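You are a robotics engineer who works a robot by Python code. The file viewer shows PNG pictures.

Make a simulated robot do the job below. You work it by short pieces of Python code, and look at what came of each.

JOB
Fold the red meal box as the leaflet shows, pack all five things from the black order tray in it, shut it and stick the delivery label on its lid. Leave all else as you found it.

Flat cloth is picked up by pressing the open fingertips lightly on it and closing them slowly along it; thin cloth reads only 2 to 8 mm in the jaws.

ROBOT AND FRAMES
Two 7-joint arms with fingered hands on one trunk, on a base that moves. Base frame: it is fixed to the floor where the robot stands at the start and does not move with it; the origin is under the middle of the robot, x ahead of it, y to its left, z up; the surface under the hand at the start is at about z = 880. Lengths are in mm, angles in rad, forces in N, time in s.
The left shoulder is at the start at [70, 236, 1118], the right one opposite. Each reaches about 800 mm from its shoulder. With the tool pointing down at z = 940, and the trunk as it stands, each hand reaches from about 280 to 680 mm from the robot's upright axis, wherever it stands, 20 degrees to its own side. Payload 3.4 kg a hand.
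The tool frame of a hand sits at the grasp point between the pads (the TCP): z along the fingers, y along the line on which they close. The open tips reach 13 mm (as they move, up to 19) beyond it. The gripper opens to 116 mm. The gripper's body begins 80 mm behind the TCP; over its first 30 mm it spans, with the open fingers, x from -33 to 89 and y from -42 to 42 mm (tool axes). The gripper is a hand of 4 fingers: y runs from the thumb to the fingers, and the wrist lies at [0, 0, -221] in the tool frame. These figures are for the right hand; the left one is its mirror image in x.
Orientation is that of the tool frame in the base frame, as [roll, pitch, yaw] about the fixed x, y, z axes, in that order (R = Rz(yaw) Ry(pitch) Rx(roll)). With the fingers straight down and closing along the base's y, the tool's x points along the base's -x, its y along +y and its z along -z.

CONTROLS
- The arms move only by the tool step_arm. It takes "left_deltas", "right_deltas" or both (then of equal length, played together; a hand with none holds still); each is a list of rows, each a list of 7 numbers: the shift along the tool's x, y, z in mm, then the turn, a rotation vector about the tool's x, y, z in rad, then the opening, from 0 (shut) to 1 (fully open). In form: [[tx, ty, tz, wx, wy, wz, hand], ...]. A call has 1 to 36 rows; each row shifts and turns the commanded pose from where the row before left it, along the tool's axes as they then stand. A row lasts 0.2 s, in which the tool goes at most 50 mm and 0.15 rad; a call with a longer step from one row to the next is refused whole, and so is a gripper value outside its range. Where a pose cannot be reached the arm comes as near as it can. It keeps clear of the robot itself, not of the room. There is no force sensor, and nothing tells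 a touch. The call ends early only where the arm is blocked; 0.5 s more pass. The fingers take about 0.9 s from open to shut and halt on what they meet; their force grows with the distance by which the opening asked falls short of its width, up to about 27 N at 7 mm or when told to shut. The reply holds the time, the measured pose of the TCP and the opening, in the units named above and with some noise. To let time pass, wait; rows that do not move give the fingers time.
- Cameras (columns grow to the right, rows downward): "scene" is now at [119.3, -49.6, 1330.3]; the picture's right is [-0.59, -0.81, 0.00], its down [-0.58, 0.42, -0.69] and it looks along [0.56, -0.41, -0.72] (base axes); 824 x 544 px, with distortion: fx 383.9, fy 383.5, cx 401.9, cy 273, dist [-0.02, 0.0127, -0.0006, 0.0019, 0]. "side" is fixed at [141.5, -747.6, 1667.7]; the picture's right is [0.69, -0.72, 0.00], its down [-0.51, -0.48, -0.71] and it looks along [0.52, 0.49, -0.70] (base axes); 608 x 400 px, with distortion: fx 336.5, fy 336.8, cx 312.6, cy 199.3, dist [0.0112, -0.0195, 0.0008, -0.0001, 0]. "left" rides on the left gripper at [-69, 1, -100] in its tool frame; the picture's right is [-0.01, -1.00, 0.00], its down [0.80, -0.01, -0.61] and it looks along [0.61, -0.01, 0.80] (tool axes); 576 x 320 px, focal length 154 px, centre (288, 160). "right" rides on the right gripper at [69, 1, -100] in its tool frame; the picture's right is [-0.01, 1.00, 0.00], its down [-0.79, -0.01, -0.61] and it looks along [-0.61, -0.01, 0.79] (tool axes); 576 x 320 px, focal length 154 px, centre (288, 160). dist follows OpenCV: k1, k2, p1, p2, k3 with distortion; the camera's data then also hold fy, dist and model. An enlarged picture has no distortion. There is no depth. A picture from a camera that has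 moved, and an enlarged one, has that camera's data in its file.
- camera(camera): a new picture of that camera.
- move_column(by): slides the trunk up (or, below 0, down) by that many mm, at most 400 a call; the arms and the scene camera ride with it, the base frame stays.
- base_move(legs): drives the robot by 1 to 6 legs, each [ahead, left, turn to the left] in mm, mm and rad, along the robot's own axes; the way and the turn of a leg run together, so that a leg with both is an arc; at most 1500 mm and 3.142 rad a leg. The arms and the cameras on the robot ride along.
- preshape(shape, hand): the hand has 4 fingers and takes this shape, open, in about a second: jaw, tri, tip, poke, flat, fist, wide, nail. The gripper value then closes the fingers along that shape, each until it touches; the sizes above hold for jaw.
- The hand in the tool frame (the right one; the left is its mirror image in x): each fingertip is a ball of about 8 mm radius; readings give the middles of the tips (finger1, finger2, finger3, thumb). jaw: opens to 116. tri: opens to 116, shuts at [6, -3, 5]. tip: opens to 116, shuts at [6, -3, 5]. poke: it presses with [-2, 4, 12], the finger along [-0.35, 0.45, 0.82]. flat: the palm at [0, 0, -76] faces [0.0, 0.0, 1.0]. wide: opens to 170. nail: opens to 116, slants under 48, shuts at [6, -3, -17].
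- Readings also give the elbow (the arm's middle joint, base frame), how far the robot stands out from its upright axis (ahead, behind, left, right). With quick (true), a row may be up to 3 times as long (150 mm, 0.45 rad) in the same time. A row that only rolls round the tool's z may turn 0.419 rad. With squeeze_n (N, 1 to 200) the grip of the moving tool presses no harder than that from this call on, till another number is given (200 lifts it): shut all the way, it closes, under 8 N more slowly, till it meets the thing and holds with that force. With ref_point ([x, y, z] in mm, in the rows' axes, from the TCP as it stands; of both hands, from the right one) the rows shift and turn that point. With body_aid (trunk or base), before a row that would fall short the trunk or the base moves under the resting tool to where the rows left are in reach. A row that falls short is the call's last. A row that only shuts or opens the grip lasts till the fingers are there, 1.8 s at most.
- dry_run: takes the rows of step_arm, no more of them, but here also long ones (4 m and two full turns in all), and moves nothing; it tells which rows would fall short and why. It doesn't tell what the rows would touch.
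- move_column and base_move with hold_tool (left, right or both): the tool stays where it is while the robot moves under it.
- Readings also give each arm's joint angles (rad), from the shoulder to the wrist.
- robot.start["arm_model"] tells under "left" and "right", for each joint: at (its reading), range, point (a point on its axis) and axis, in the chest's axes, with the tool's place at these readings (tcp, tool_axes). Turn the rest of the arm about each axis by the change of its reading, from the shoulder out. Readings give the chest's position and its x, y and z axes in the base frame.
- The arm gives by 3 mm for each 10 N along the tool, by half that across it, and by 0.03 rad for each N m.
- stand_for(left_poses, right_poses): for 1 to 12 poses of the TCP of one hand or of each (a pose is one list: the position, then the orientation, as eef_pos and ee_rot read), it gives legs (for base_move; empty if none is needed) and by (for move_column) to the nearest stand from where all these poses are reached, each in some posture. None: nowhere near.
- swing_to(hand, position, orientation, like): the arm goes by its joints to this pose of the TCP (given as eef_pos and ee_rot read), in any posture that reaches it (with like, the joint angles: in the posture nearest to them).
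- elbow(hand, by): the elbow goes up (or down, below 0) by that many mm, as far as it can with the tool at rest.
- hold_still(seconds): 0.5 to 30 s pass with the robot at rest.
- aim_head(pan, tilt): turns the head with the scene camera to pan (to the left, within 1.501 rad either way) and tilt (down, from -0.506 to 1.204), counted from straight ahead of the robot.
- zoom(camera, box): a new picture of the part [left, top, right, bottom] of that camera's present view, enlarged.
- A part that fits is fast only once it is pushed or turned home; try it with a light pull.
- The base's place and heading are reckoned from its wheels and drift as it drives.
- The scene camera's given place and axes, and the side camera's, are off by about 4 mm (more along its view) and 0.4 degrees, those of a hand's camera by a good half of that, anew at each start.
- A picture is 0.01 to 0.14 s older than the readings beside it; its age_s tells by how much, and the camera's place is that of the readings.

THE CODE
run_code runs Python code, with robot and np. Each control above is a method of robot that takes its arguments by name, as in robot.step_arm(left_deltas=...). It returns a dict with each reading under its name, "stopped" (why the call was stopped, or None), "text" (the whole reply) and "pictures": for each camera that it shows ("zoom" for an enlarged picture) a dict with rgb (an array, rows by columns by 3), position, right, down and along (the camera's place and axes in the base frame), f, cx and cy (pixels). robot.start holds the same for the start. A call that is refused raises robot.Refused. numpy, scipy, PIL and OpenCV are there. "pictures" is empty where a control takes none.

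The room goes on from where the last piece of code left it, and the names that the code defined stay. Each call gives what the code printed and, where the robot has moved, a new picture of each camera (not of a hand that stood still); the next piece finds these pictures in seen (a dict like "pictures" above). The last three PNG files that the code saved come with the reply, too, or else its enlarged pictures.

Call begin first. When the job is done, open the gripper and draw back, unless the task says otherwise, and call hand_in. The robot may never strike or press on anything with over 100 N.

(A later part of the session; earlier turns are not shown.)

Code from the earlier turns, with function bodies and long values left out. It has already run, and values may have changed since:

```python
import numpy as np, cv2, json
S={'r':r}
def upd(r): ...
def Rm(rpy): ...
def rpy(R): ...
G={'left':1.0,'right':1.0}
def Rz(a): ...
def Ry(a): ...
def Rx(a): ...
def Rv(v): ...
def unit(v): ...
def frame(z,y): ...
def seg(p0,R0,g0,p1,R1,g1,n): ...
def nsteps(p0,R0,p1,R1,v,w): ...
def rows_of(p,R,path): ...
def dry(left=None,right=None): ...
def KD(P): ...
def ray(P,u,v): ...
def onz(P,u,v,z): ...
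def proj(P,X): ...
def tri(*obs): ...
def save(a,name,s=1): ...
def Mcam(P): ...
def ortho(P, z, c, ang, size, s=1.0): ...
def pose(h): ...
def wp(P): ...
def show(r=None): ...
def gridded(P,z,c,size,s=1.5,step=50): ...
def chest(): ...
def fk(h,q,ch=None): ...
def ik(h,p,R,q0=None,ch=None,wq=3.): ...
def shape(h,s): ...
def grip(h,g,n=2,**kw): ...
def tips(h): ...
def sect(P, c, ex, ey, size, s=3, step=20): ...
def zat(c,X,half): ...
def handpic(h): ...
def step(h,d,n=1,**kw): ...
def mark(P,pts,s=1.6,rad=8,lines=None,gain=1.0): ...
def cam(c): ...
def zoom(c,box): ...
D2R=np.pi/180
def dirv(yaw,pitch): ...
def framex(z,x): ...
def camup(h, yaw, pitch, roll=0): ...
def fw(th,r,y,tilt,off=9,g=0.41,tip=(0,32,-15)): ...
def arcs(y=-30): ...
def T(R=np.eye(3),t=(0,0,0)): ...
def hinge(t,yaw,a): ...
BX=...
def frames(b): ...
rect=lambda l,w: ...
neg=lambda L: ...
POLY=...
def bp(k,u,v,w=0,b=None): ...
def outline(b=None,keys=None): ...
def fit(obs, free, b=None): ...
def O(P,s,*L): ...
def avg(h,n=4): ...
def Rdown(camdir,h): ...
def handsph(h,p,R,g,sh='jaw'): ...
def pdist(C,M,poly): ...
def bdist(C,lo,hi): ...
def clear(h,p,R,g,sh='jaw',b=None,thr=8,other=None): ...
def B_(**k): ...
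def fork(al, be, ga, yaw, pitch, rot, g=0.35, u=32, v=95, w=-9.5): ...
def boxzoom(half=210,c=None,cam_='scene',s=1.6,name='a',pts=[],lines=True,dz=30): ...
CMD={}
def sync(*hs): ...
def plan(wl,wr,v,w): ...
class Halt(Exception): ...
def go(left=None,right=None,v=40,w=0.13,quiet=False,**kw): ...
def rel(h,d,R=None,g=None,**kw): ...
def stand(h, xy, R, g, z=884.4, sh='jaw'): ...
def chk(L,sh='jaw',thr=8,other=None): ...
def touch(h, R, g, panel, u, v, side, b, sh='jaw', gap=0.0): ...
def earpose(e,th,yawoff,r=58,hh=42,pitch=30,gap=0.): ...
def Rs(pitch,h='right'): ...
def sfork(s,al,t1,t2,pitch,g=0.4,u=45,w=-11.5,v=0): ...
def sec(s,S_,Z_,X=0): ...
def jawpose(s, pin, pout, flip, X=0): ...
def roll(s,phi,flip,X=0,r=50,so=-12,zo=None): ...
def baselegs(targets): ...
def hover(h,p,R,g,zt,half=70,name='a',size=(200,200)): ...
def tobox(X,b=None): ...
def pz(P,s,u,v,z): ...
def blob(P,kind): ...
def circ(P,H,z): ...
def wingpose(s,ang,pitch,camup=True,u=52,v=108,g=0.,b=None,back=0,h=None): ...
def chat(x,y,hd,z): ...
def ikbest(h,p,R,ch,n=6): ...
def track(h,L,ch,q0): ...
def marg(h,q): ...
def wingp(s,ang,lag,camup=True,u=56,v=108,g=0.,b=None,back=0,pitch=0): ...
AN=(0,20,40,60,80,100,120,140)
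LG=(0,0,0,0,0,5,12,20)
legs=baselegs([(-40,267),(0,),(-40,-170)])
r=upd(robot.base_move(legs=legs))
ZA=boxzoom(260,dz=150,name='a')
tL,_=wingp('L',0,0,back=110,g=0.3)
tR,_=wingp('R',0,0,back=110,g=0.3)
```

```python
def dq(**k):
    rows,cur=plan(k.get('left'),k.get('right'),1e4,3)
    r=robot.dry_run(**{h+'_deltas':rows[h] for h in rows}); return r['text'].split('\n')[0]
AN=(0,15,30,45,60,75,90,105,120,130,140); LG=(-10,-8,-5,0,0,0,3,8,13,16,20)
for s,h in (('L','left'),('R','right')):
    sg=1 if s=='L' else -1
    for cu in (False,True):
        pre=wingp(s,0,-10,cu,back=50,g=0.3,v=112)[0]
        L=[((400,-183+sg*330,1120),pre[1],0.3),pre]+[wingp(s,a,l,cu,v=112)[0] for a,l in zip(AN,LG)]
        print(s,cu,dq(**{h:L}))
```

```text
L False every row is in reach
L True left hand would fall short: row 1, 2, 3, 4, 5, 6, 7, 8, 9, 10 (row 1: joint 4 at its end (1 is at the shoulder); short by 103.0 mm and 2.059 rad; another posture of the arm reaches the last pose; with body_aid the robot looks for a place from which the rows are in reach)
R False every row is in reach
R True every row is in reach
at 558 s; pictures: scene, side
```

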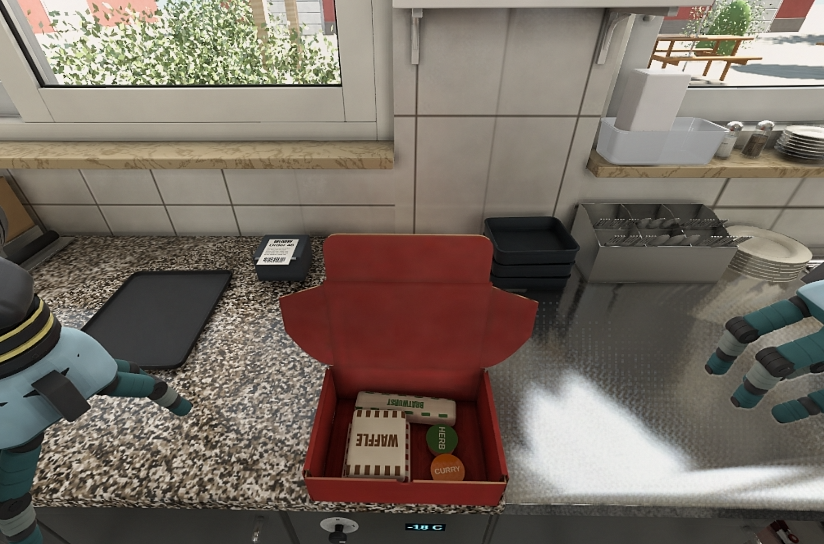

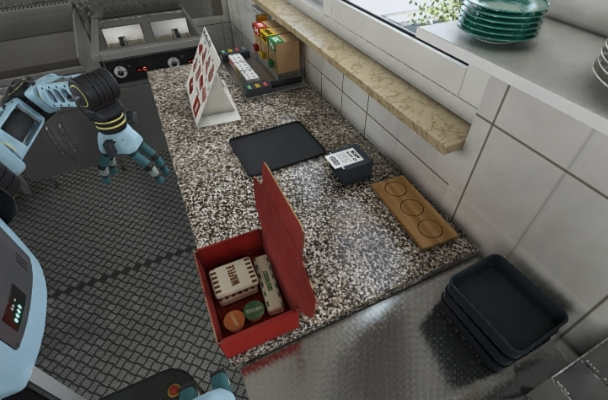

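```python
preL=wingp('L',0,-10,False,back=55,g=0.4,v=112)[0]; preR=wingp('R',0,-10,False,back=55,g=0.4,v=112)[0]
go(left=[((400,147,1120),preL[1],0.4),preL],right=[((400,-513,1120),preR[1],0.4),preR],v=35,w=0.13)
ZL=cam('left'); ZR=cam('right')
K=['lid','wL','wR','tuck','B']
save(mark(ZL,[],2.2,lines=outline(BX,['wL'])),'a'); save(mark(ZR,[],2.2,lines=outline(BX,['wR'])),'b')
```

```text
left at [ 527.7   50.7 1075.2] err [-0.9 -1.2 -1.3] rot 0.002 w 47.2 q [ 1.26  0.9  -1.63  0.93  0.07  1.4  -0.27]
right at [ 513.3 -426.2 1074. ] err [ 1.  -1.2 -2.5] rot 0.005 w 45.1 q [ 1.33  0.98 -1.77  1.04  0.18  1.34 -0.33]
at 563 s; pictures: scene, right, left, side, a.png, b.png
```

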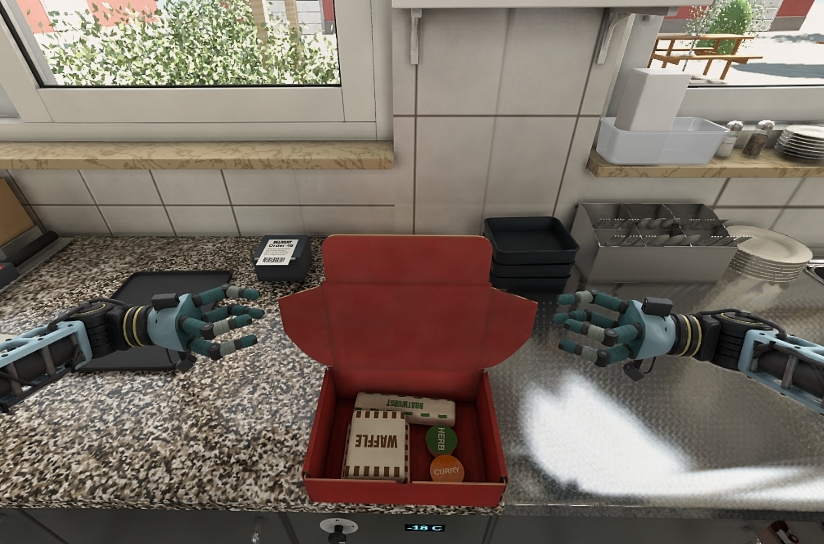

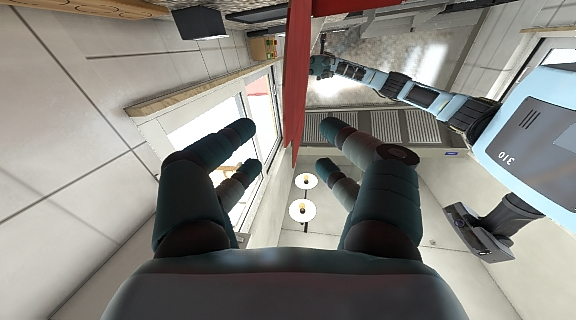

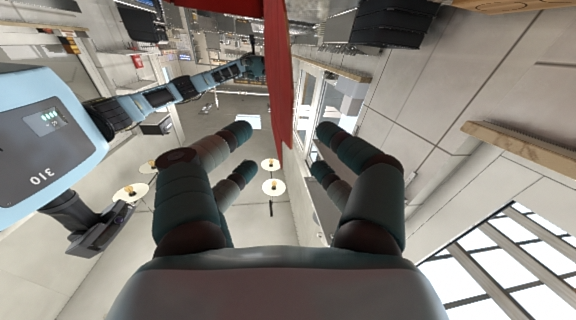

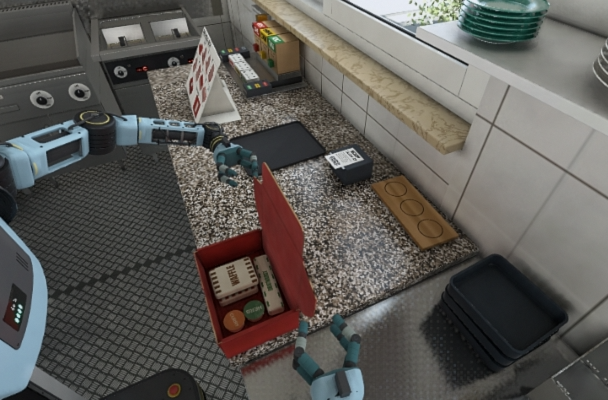

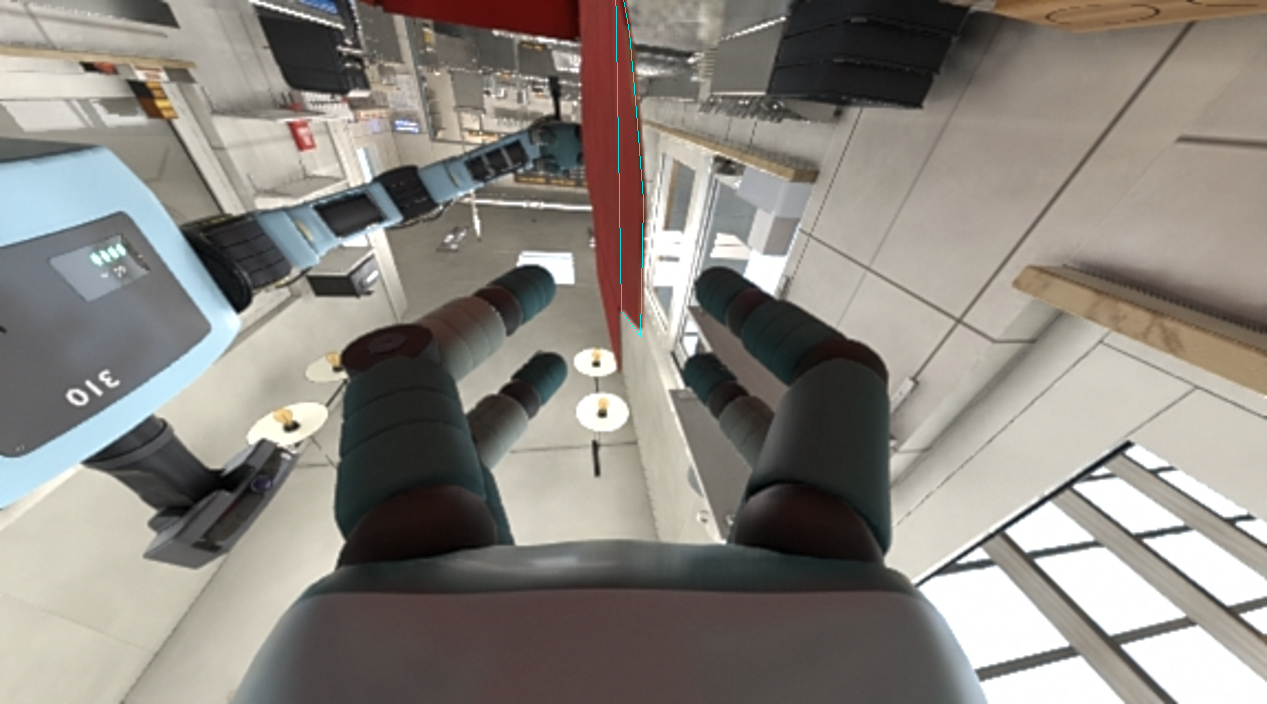

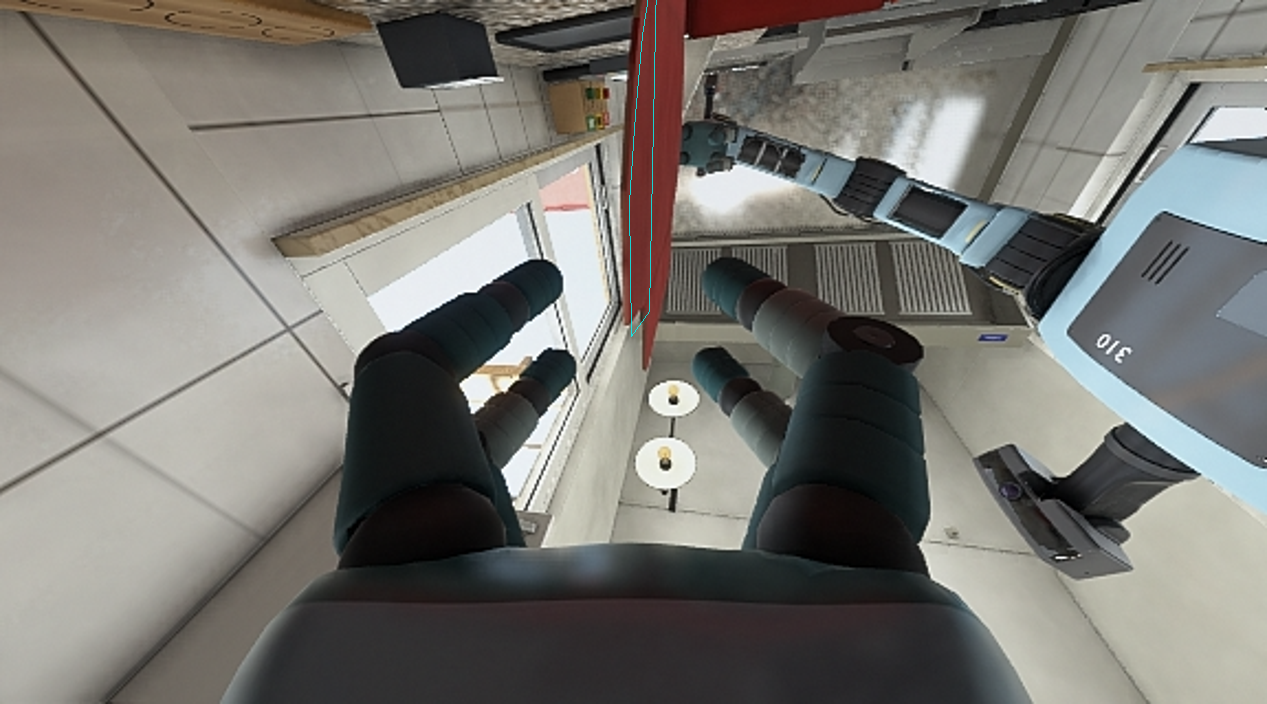

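```python
BX['wR']=-2.5
t0=wingp('L',0,-10,False,g=0.3,v=108)[0]
go(left=t0,v=15)
r=grip('left',0.0,2,squeeze_n=12); print(r['left_width']); print(tips('left').round(1))
Z=boxzoom(120,c=bp('wL',30,-100),name='c',lines=True)
L=[wingp('L',a,l,False,v=108)[0] for a,l in zip(AN[1:6],LG[1:6])]
go(left=L,v=10,w=0.09)
print(S['r']['left_width'])
ZA=zat('scene',[460,-140,1030],200); save(mark(ZA,[],1.6,lines=outline(B_(wL=75),['lid','wL','wR','tuck','F'])),'a')
ZR=cam('right'); save(mark(ZR,[],2.2,lines=outline(B_(wL=75),['wR'])),'b')
```

```text
left at [ 535.9   -6.2 1072.7] err [ 0.  -3.8  1.1] rot 0.002 w 33.3 q [ 1.3   0.86 -1.68  1.04  0.12  1.24 -0.29]
0.0
[[ 528.3  -12.  1053.7]
 [ 529.7  -10.8 1092.3]
 [ 543.3   -8.5 1090.5]
 [ 541.5   -9.1 1053.2]]
left at [ 476.3  -47.9 1078.6] err [-0.3 -2.3  1.6] rot 0.007 w 0.0 q [-0.21  0.15 -0.19  2.33  0.15 -0.61 -1.57]
0.0
at 570 s; pictures: scene, left, side, c.png, a.png, b.png
```

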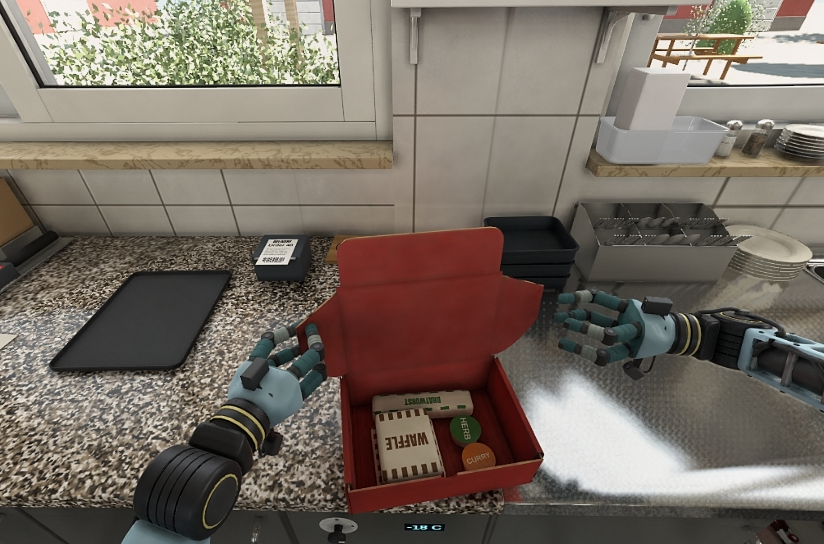

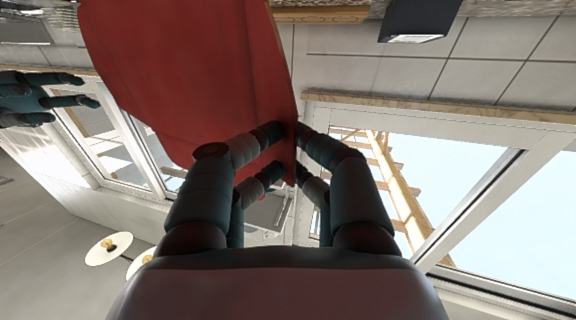

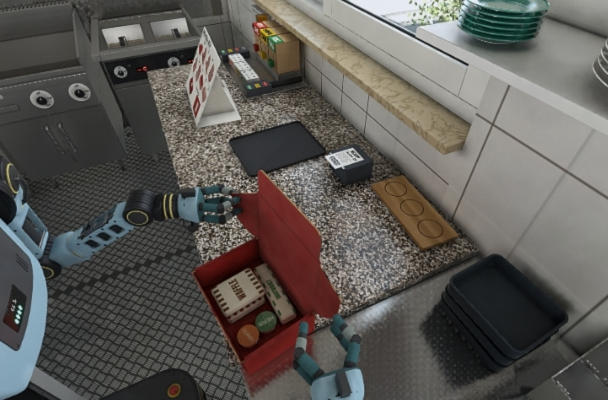

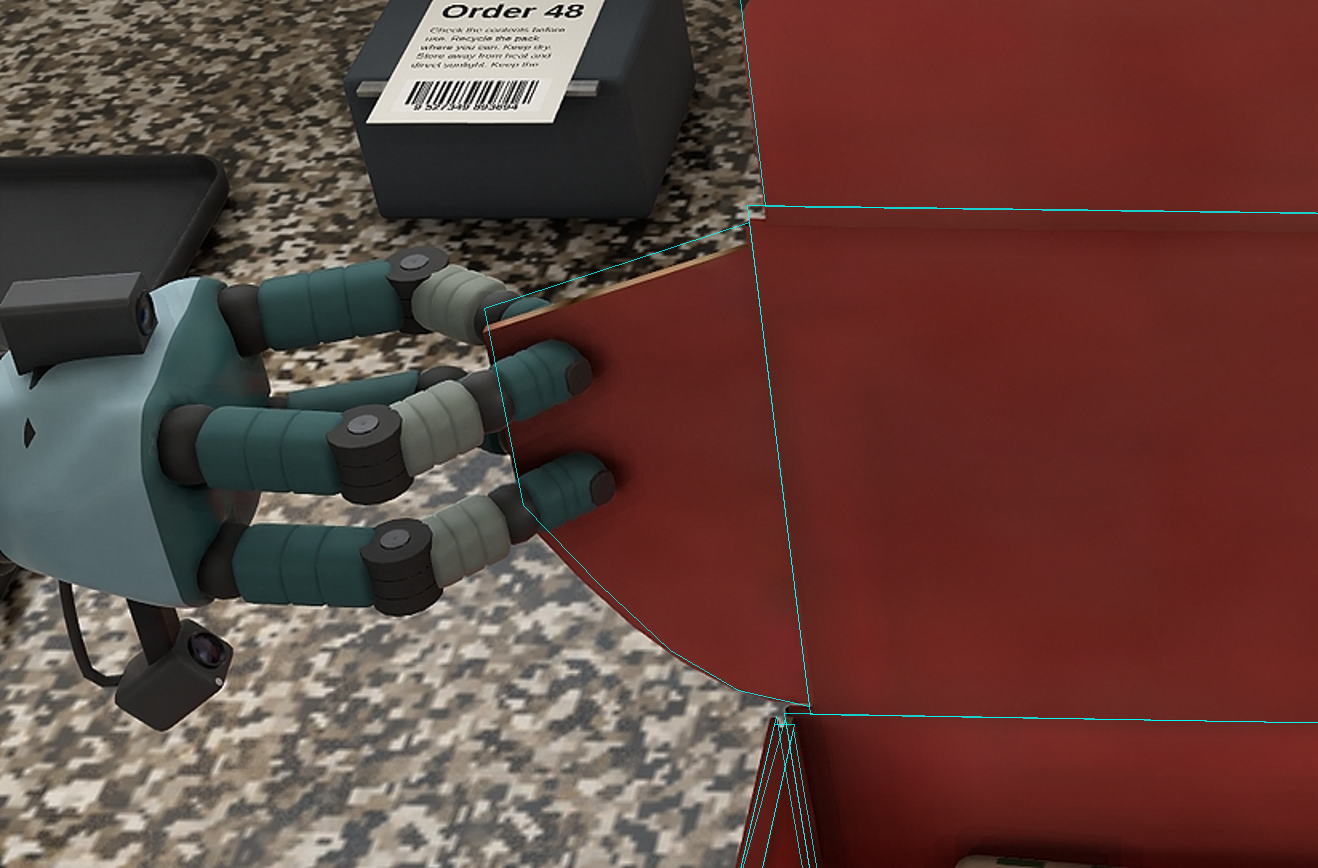

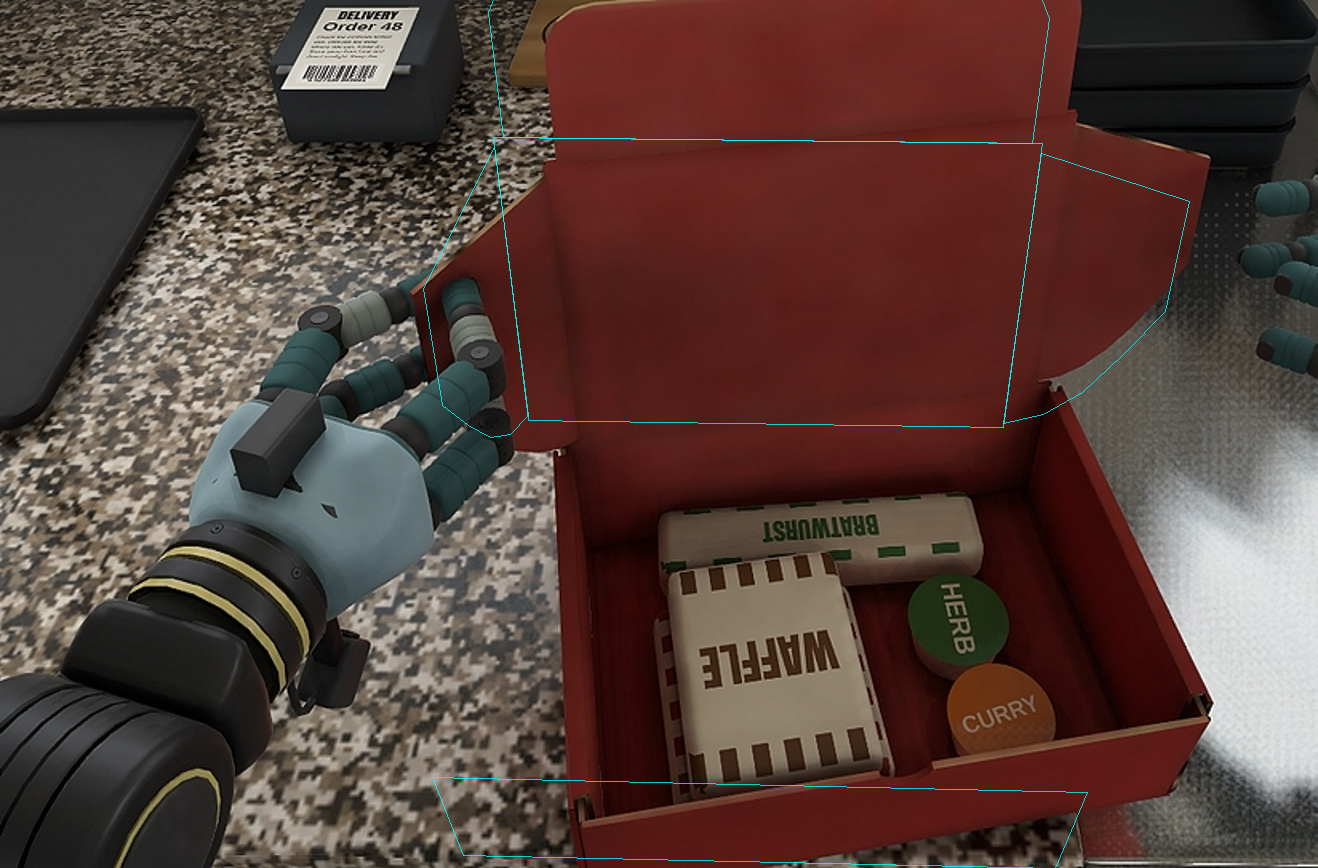

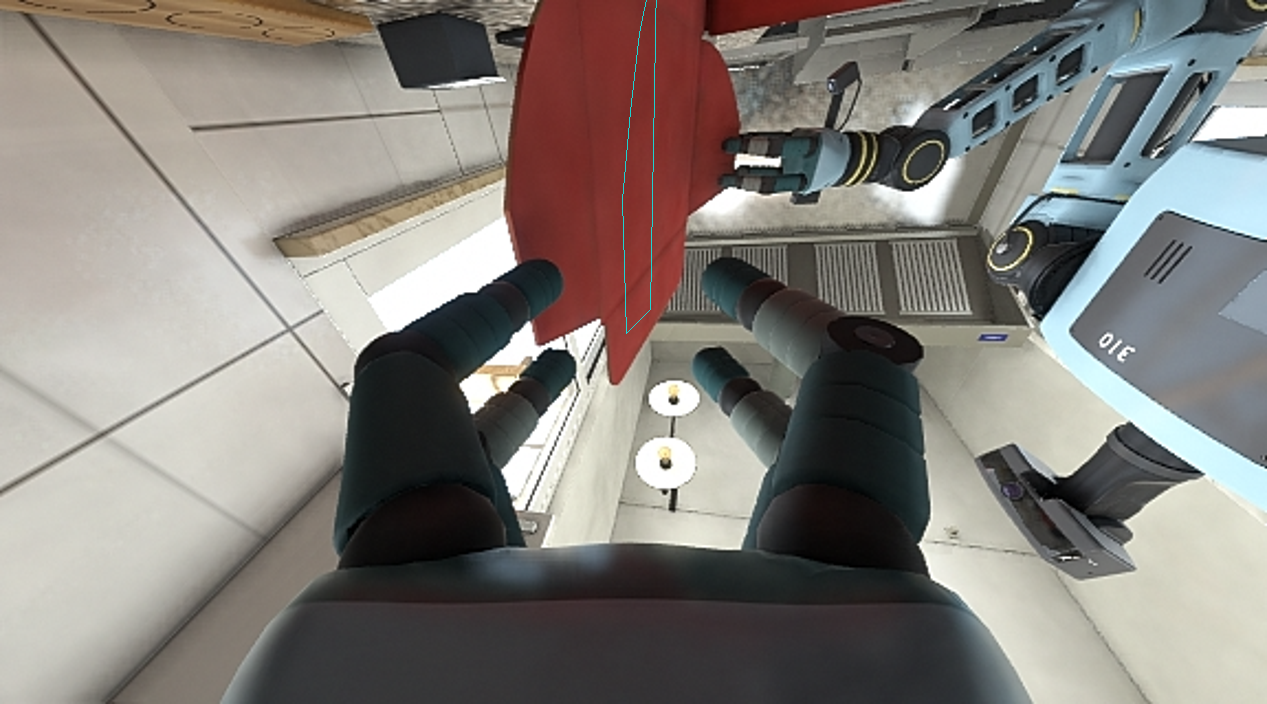

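```python
POLY['wL']=[(0,-3),(20,-9),(38,-24),(55,-48),(72,-76),(72,-137),(0,-163)]; POLY['wR']=[(u,-v) for u,v in POLY['wL']]
BX0=dict(BX)
BX.update(wL=40,yaw=10,y=-220)
fit(O(ZA,1.6,(582,822,'F',81,-131),(1210,717,'F',81,131),(545,163,'lid',172,123.5),(1076,112,'lid',172,-123.5),(1209,157,'wR',72,137),(412,292,'wL',72,-137),(555,452,'sL',82,-88,-2),(1060,390,'sR',82,88,-2)),['x','y','yaw','F','lid','wL','B'])
Z=zat('scene',[430,-220,980],230); save(mark(Z,[],1.7,lines=outline(BX,['lid','wL','wR','tuck','F','base','B'])),'a')
Zs=zat('side',[430,-220,950],200); save(Zs,'b',1.8)
print([bp('base',u,v).round() for u,v in POLY['base']]); print(tips('left').round(1))
```

```text
{'x': 435.1, 'y': -226.5, 'yaw': 8.4, 'F': 86.2, 'lid': -13.8, 'wL': 34.0, 'B': 94.5} res mm [-0.9 -0.2  0.2  0.1 -0.3 -0.4  0.1 -0.7 -1.   0.6 -0.7  0.9  0.4  0.2
  2.2 -1.3]
[array([ 367., -371.,  883.]), array([ 542., -345.,  883.]), array([503., -82., 883.]), array([ 329., -108.,  883.])]
[[ 475.8  -56.3 1058.9]
 [ 479.7  -54.5 1097.4]
 [ 485.9  -42.3 1096.7]
 [ 481.   -42.6 1059.9]]
at 570 s; pictures: a.png, b.png
```

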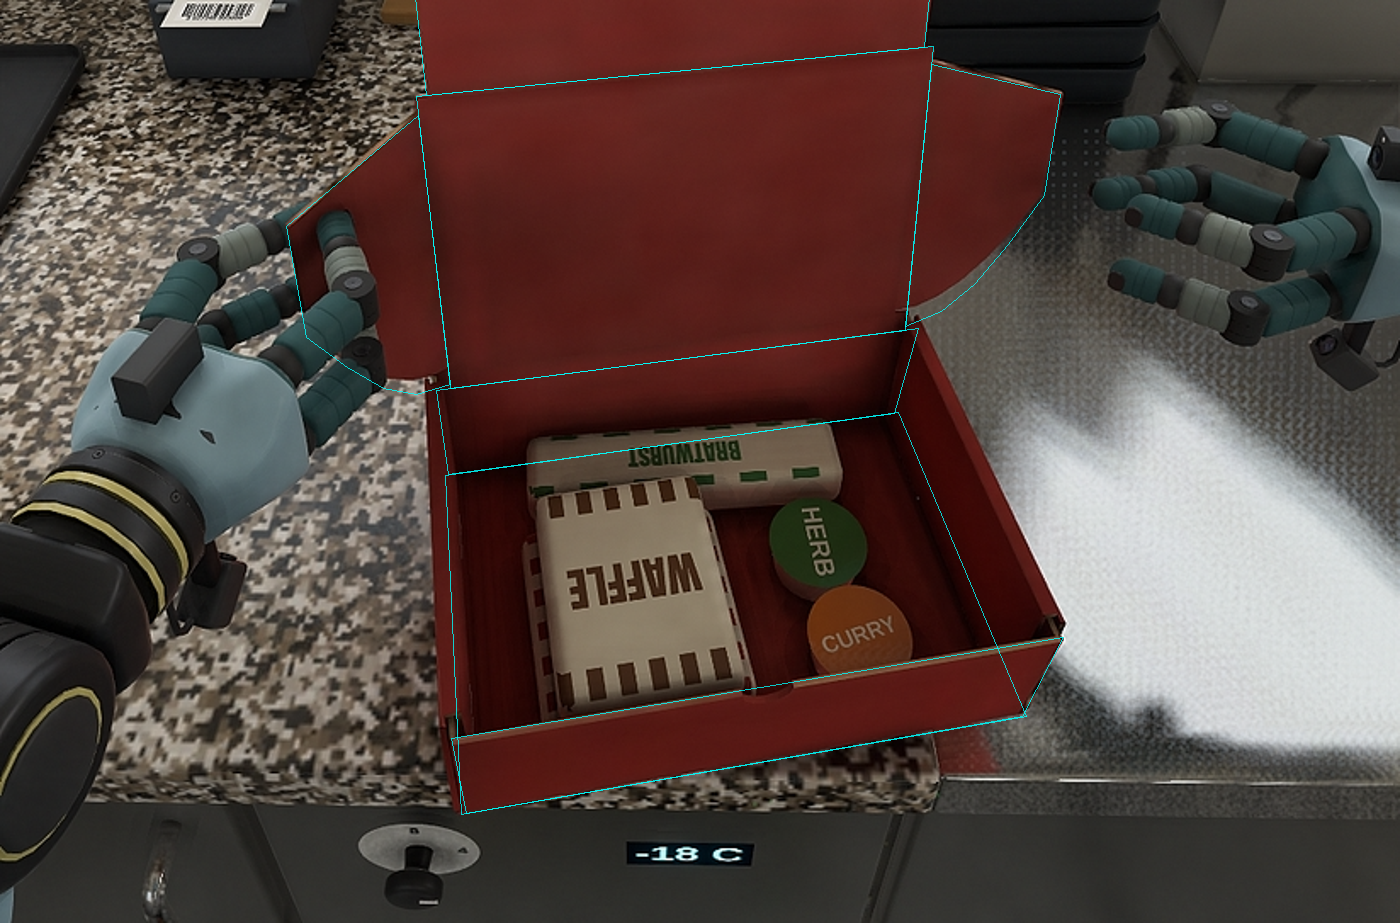

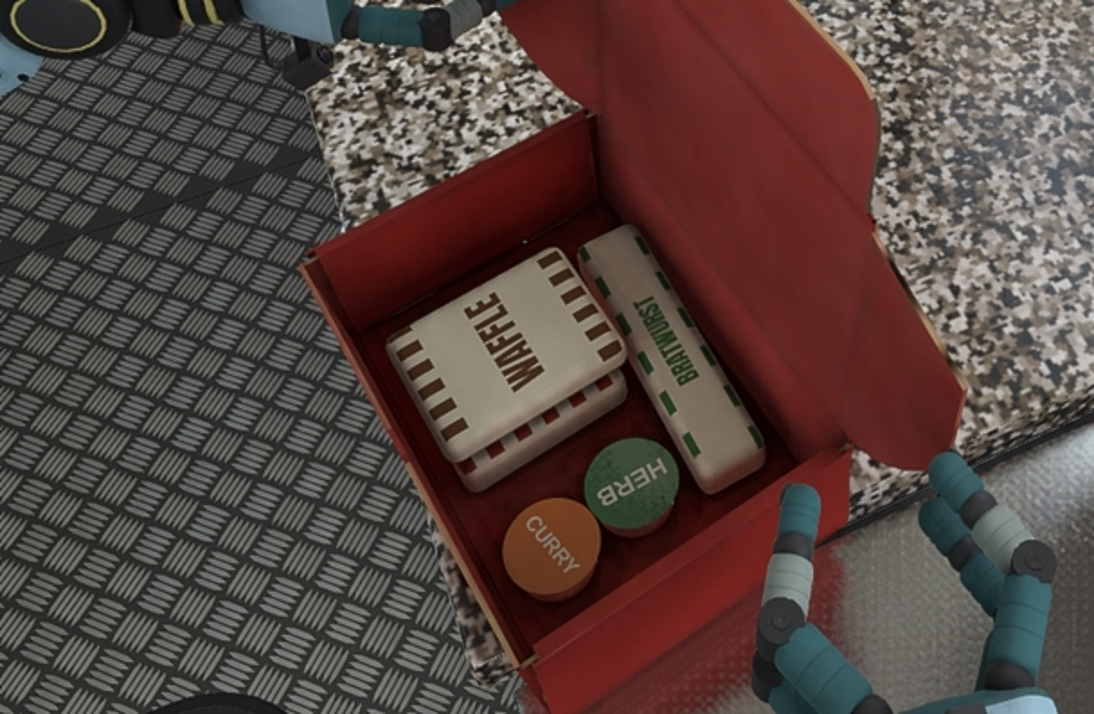

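```python
BX['B']=88.8
fit(O(ZA,1.6,(582,822,'F',81,-131),(1210,717,'F',81,131),(545,163,'lid',172,123.5),(1076,112,'lid',172,-123.5),(1209,157,'wR',72,137),(412,292,'wL',72,-137),(555,452,'sL',82,-88,-2),(1060,390,'sR',82,88,-2)),['x','y','yaw','F','lid','wL'])
preR=wingp('R',0,-12,False,back=45,g=0.4,v=105)[0]; print(preR[0].round(), pose('right')[0].round())
print(dq(right=[preR,wingp('R',0,-12,False,u=20,g=0.4,v=105)[0]]))
go(right=[(CMD['right'][0]+[10,-15,0],None,0.4),preR],v=15)
ZR=cam('right'); save(mark(ZR,[],2.2,lines=outline(BX,['wR'])),'b')
Z=zat('scene',[480,-260,1030],200); save(mark(Z,[],1.7,lines=outline(BX,['lid','wL','wR','tuck','F','base','B'])),'a')
```

```text
{'x': 434.8, 'y': -226.4, 'yaw': 8.4, 'F': 86.3, 'lid': -4.8, 'wL': 33.3} res mm [-1.2 -0.2  0.1  0.2 -0.4 -0.6  1.  -0.9 -0.7 -0.7 -1.2  1.3  0.3  0.3
  2.2 -1. ]
[ 558. -439. 1069.] [ 513. -425. 1075.]
right hand would fall short: row 1, 2 (row 1: the arm is stretched; short by 18.0 mm and 0.052 rad; another posture of the arm reaches the last pose; with body_aid the robot looks for a place from which the rows are in reach)
STOPPED None ['right hand out of reach, approached as far as the arm can: row 4 (row 4: the arm is stretched; short by 5.0 mm and 0.017 rad)']
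left [ 476.2  -48.1 1079. ] z [ 0.95 -0.29 -0.09] y [-0.29 -0.96  0.03] w 0.0 jaw q [-0.213, 0.141, -0.188, 2.327, 0.136, -0.604, -1.567] el [ -1.  89. 976.]
right [ 542.  -440.6 1072.4] z [ 0.13  0.99 -0.01] y [-0.99  0.13  0.09] w 45.1 jaw q [1.302, 0.642, -1.817, 0.419, 0.232, 1.689, -0.272] el [ 239. -558. 1177.]
t 572.0 base [ -49.5 -173.8] -0.014 chest [ -45.8 -177.7 1245. ] stopped None
Traceback (most recent call last):
  File "code125", line 5, in <module>
    go(right=[(CMD['right'][0]+[10,-15,0],None,0.4),preR],v=15)
    ~~^^^^^^^^^^^^^^^^^^^^^^^^^^^^^^^^^^^^^^^^^^^^^^^^^^^^^^^^^
  File "code33", line 26, in go
    print('STOPPED',r['stopped'],[l for l in r['text'].split('\n') if 'short' in l]); sync(*rows); show(); raise Halt()
                                                                                                           ^^^^^^^^^^^^
Halt
at 572 s; pictures: scene, right, side
```

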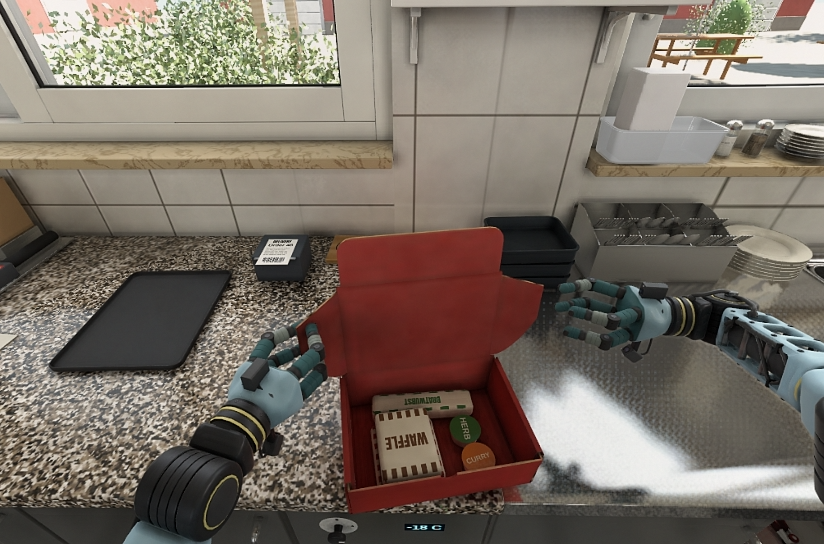

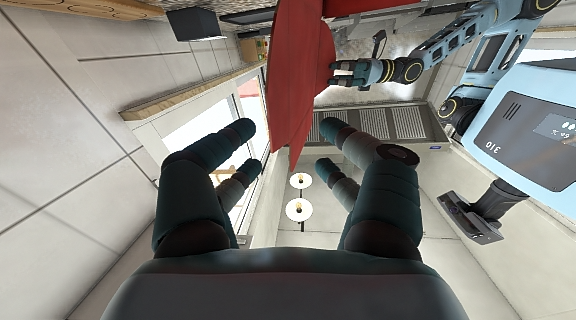

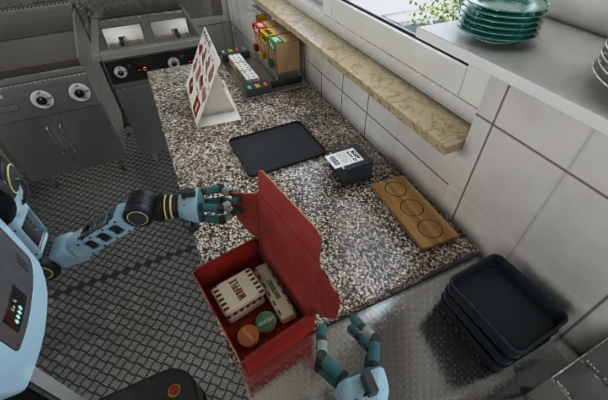

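```python
for lg in (-20,-24,-28):
    a=wingp('R',0,lg,False,u=96,g=0.45,v=105)[0]; b_=wingp('R',0,lg,False,u=24,g=0.45,v=105)[0]
    print(lg,a[0].round(),dq(right=[a,b_])[:110],'|',clear('right',*b_,thr=14),'|',clear('right',b_[0],b_[1],0,thr=10))
```

```text
-20 [ 565. -434. 1069.] every row is in reach | wR:prox-- 13 | wR:tip+- -3
-24 [ 565. -434. 1069.] every row is in reach | wR:fin+- 12 | wR:tip-- -3
-28 [ 565. -434. 1069.] every row is in reach | wR:fin-- 8 | wR:fin-- -4
at 572 s; pictures: scene, side
```

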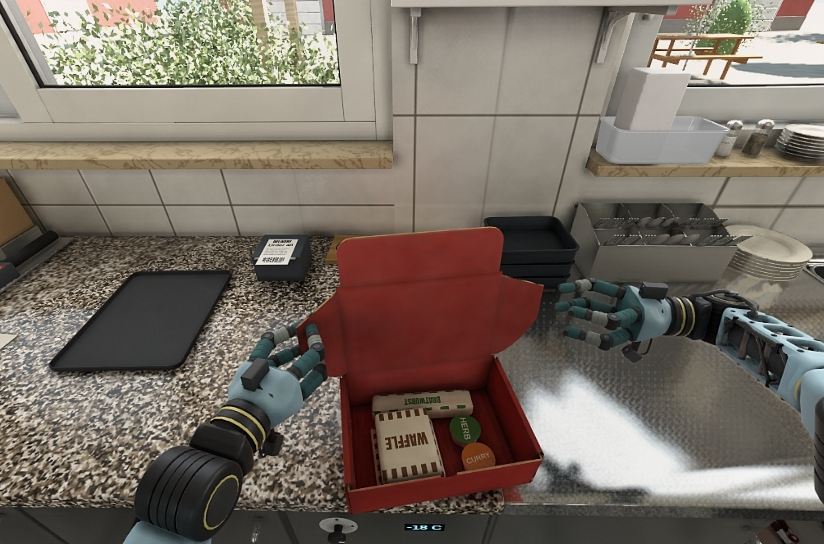

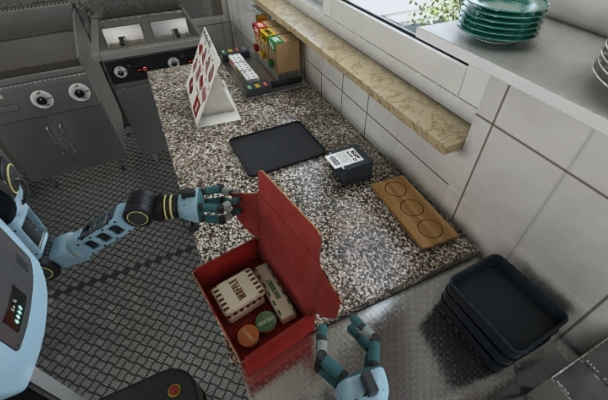

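```python
def gd(left=None,right=None,**kw):
    if isinstance(left,tuple): left=[left]
    if isinstance(right,tuple): right=[right]
    rows,cur=plan(left,right,1e4,3)
    if len(list(rows.values())[0])<=36:
        t=robot.dry_run(**{h+'_deltas':rows[h] for h in rows})['text']
        if 'fall short' in t: print(t); raise Halt()
    return go(left=left,right=right,**kw)
a=wingp('R',0,-22,False,u=96,g=0.45,v=105)[0]; b_=wingp('R',0,-22,False,u=22,g=0.45,v=105)[0]
gd(right=a,v=15)
ZR=cam('right'); save(mark(ZR,[],2.2,lines=outline(BX,['wR'])),'b')
gd(right=b_,v=15)
r=grip('right',0.0,2,squeeze_n=20); print(r['right_width']); print(tips('right').round(1))
Z=zat('scene',[480,-240,1030],210); save(mark(Z,[],1.7,lines=outline(BX,['lid','wL','wR','tuck','F','base','B'])),'a')
```

```text
right at [ 564.6 -432.2 1067.7] err [-0.7  1.5 -0.9] rot 0.008 w 51.9 q [ 1.33  0.71 -1.81  0.59  0.22  1.48 -0.28]
right at [ 551.9 -359.3 1069.3] err [-2.6  1.2  0.7] rot 0.008 w 51.9 q [ 1.36  0.82 -1.79  1.01  0.2   1.17 -0.31]
8.7
[[ 546.8 -355.4 1050.6]
 [ 550.9 -353.6 1088.2]
 [ 567.5 -358.5 1085.9]
 [ 564.8 -358.9 1048.8]]
at 578 s; pictures: scene, right, side, b.png, a.png
```

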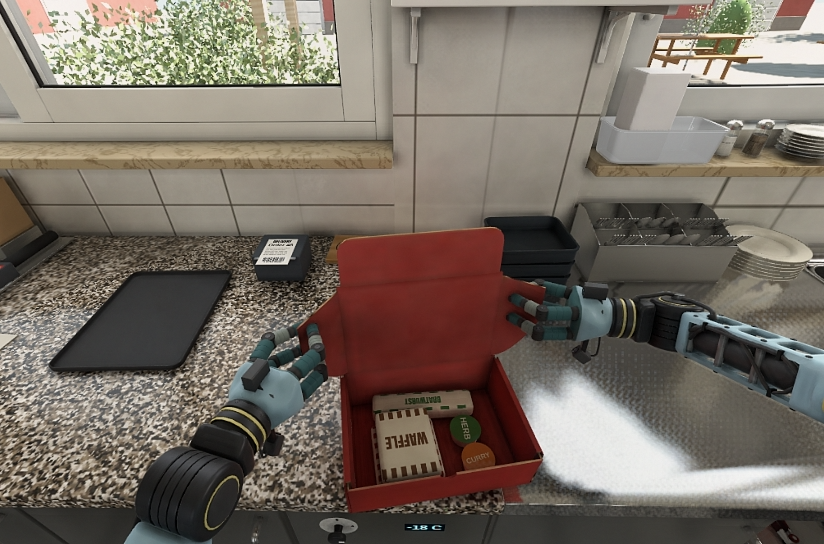

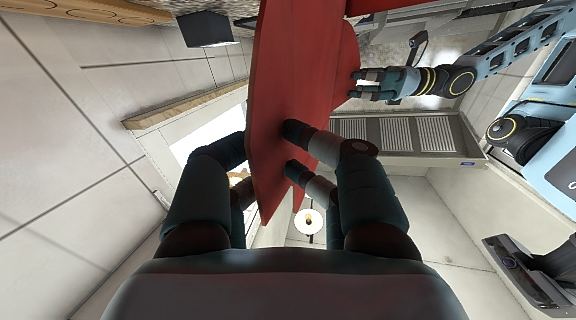

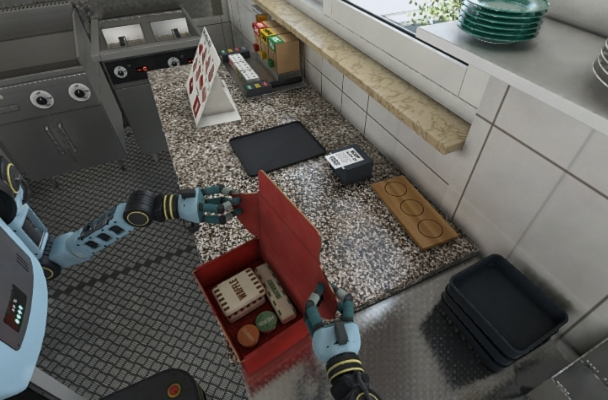

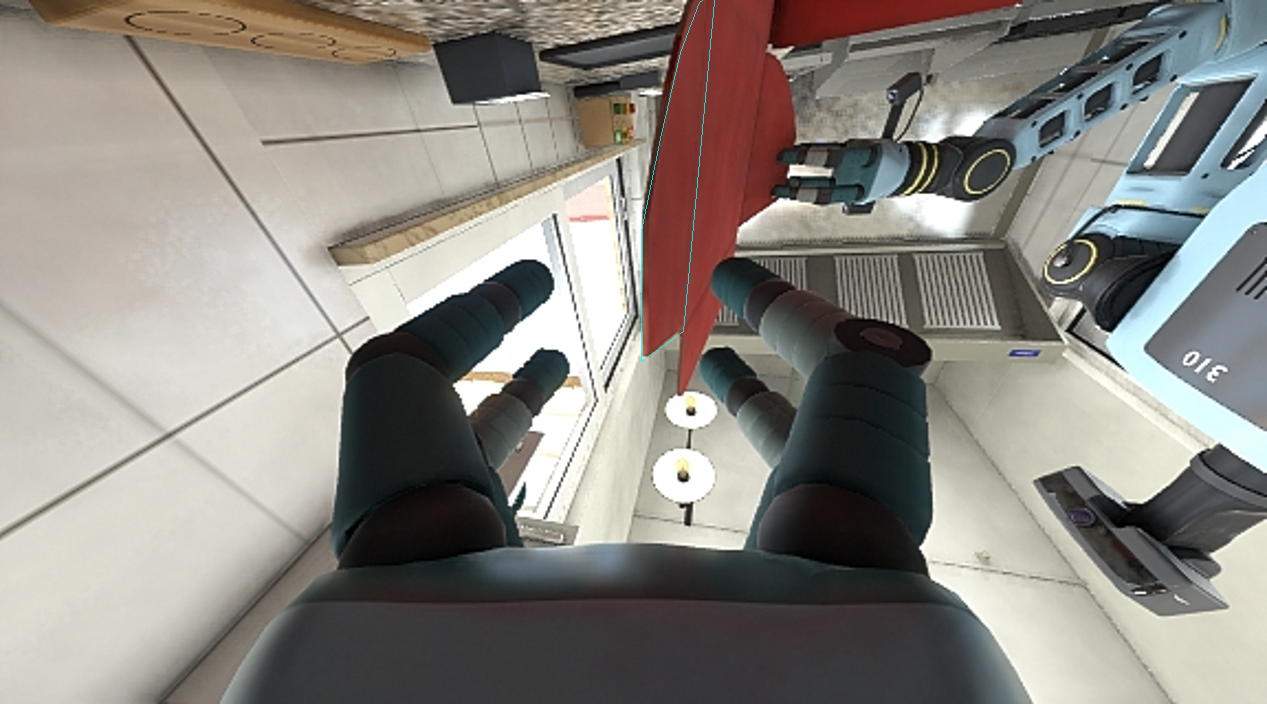

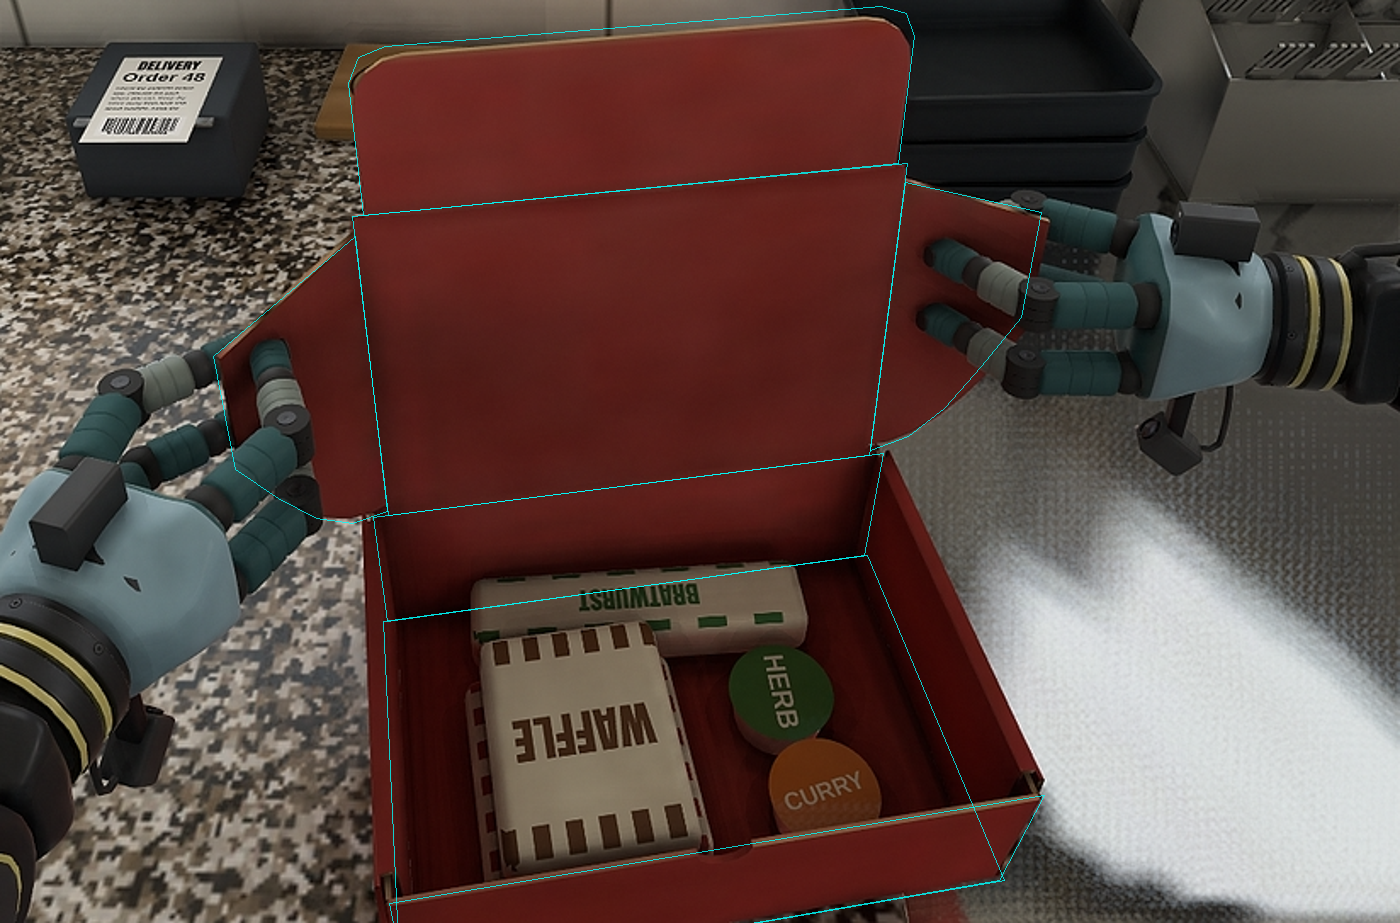

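```python
def carry(b_from,b_to,hs=('left','right'),n=4):
    out={h:[] for h in hs}; M0=frames(b_from)['base']
    for f in np.linspace(0,1,n+1)[1:]:
        b=dict(b_from); b.update({k:b_from[k]+(b_to[k]-b_from[k])*f for k in ('x','y','yaw')}); D=frames(b)['base']@np.linalg.inv(M0)
        for h in hs: p,R=CMD[h]; out[h].append((D[:3,:3]@p+D[:3,3],D[:3,:3]@R,G[h]))
    return out
bt=B_(x=440,y=-180,yaw=-1.0)
W=carry(BX,bt); print(W['left'][-1][0].round(),W['right'][-1][0].round())
gd(**W,v=5,w=0.03)
BX.update(bt)
ZA=zat('scene',[460,-180,1010],220); save(mark(ZA,[],1.7,lines=outline(BX,['lid','wL','wR','F','base','B'])),'a')
```

```text
[ 511.   -8. 1077.] [ 536. -332. 1069.]
left at [ 508.8  -10.3 1078.1] err [-1.8 -1.9  1.1] rot 0.004 w 0.0 q [-0.06  0.56 -0.13  2.17  0.62 -0.48 -1.58]
right at [ 533.6 -328.5 1069. ] err [-2.5  3.3  0.4] rot 0.013 w 8.7 q [ 1.36  0.98 -1.79  1.42  0.3   0.79 -0.43]
at 581 s; pictures: scene, right, left, side, a.png
```

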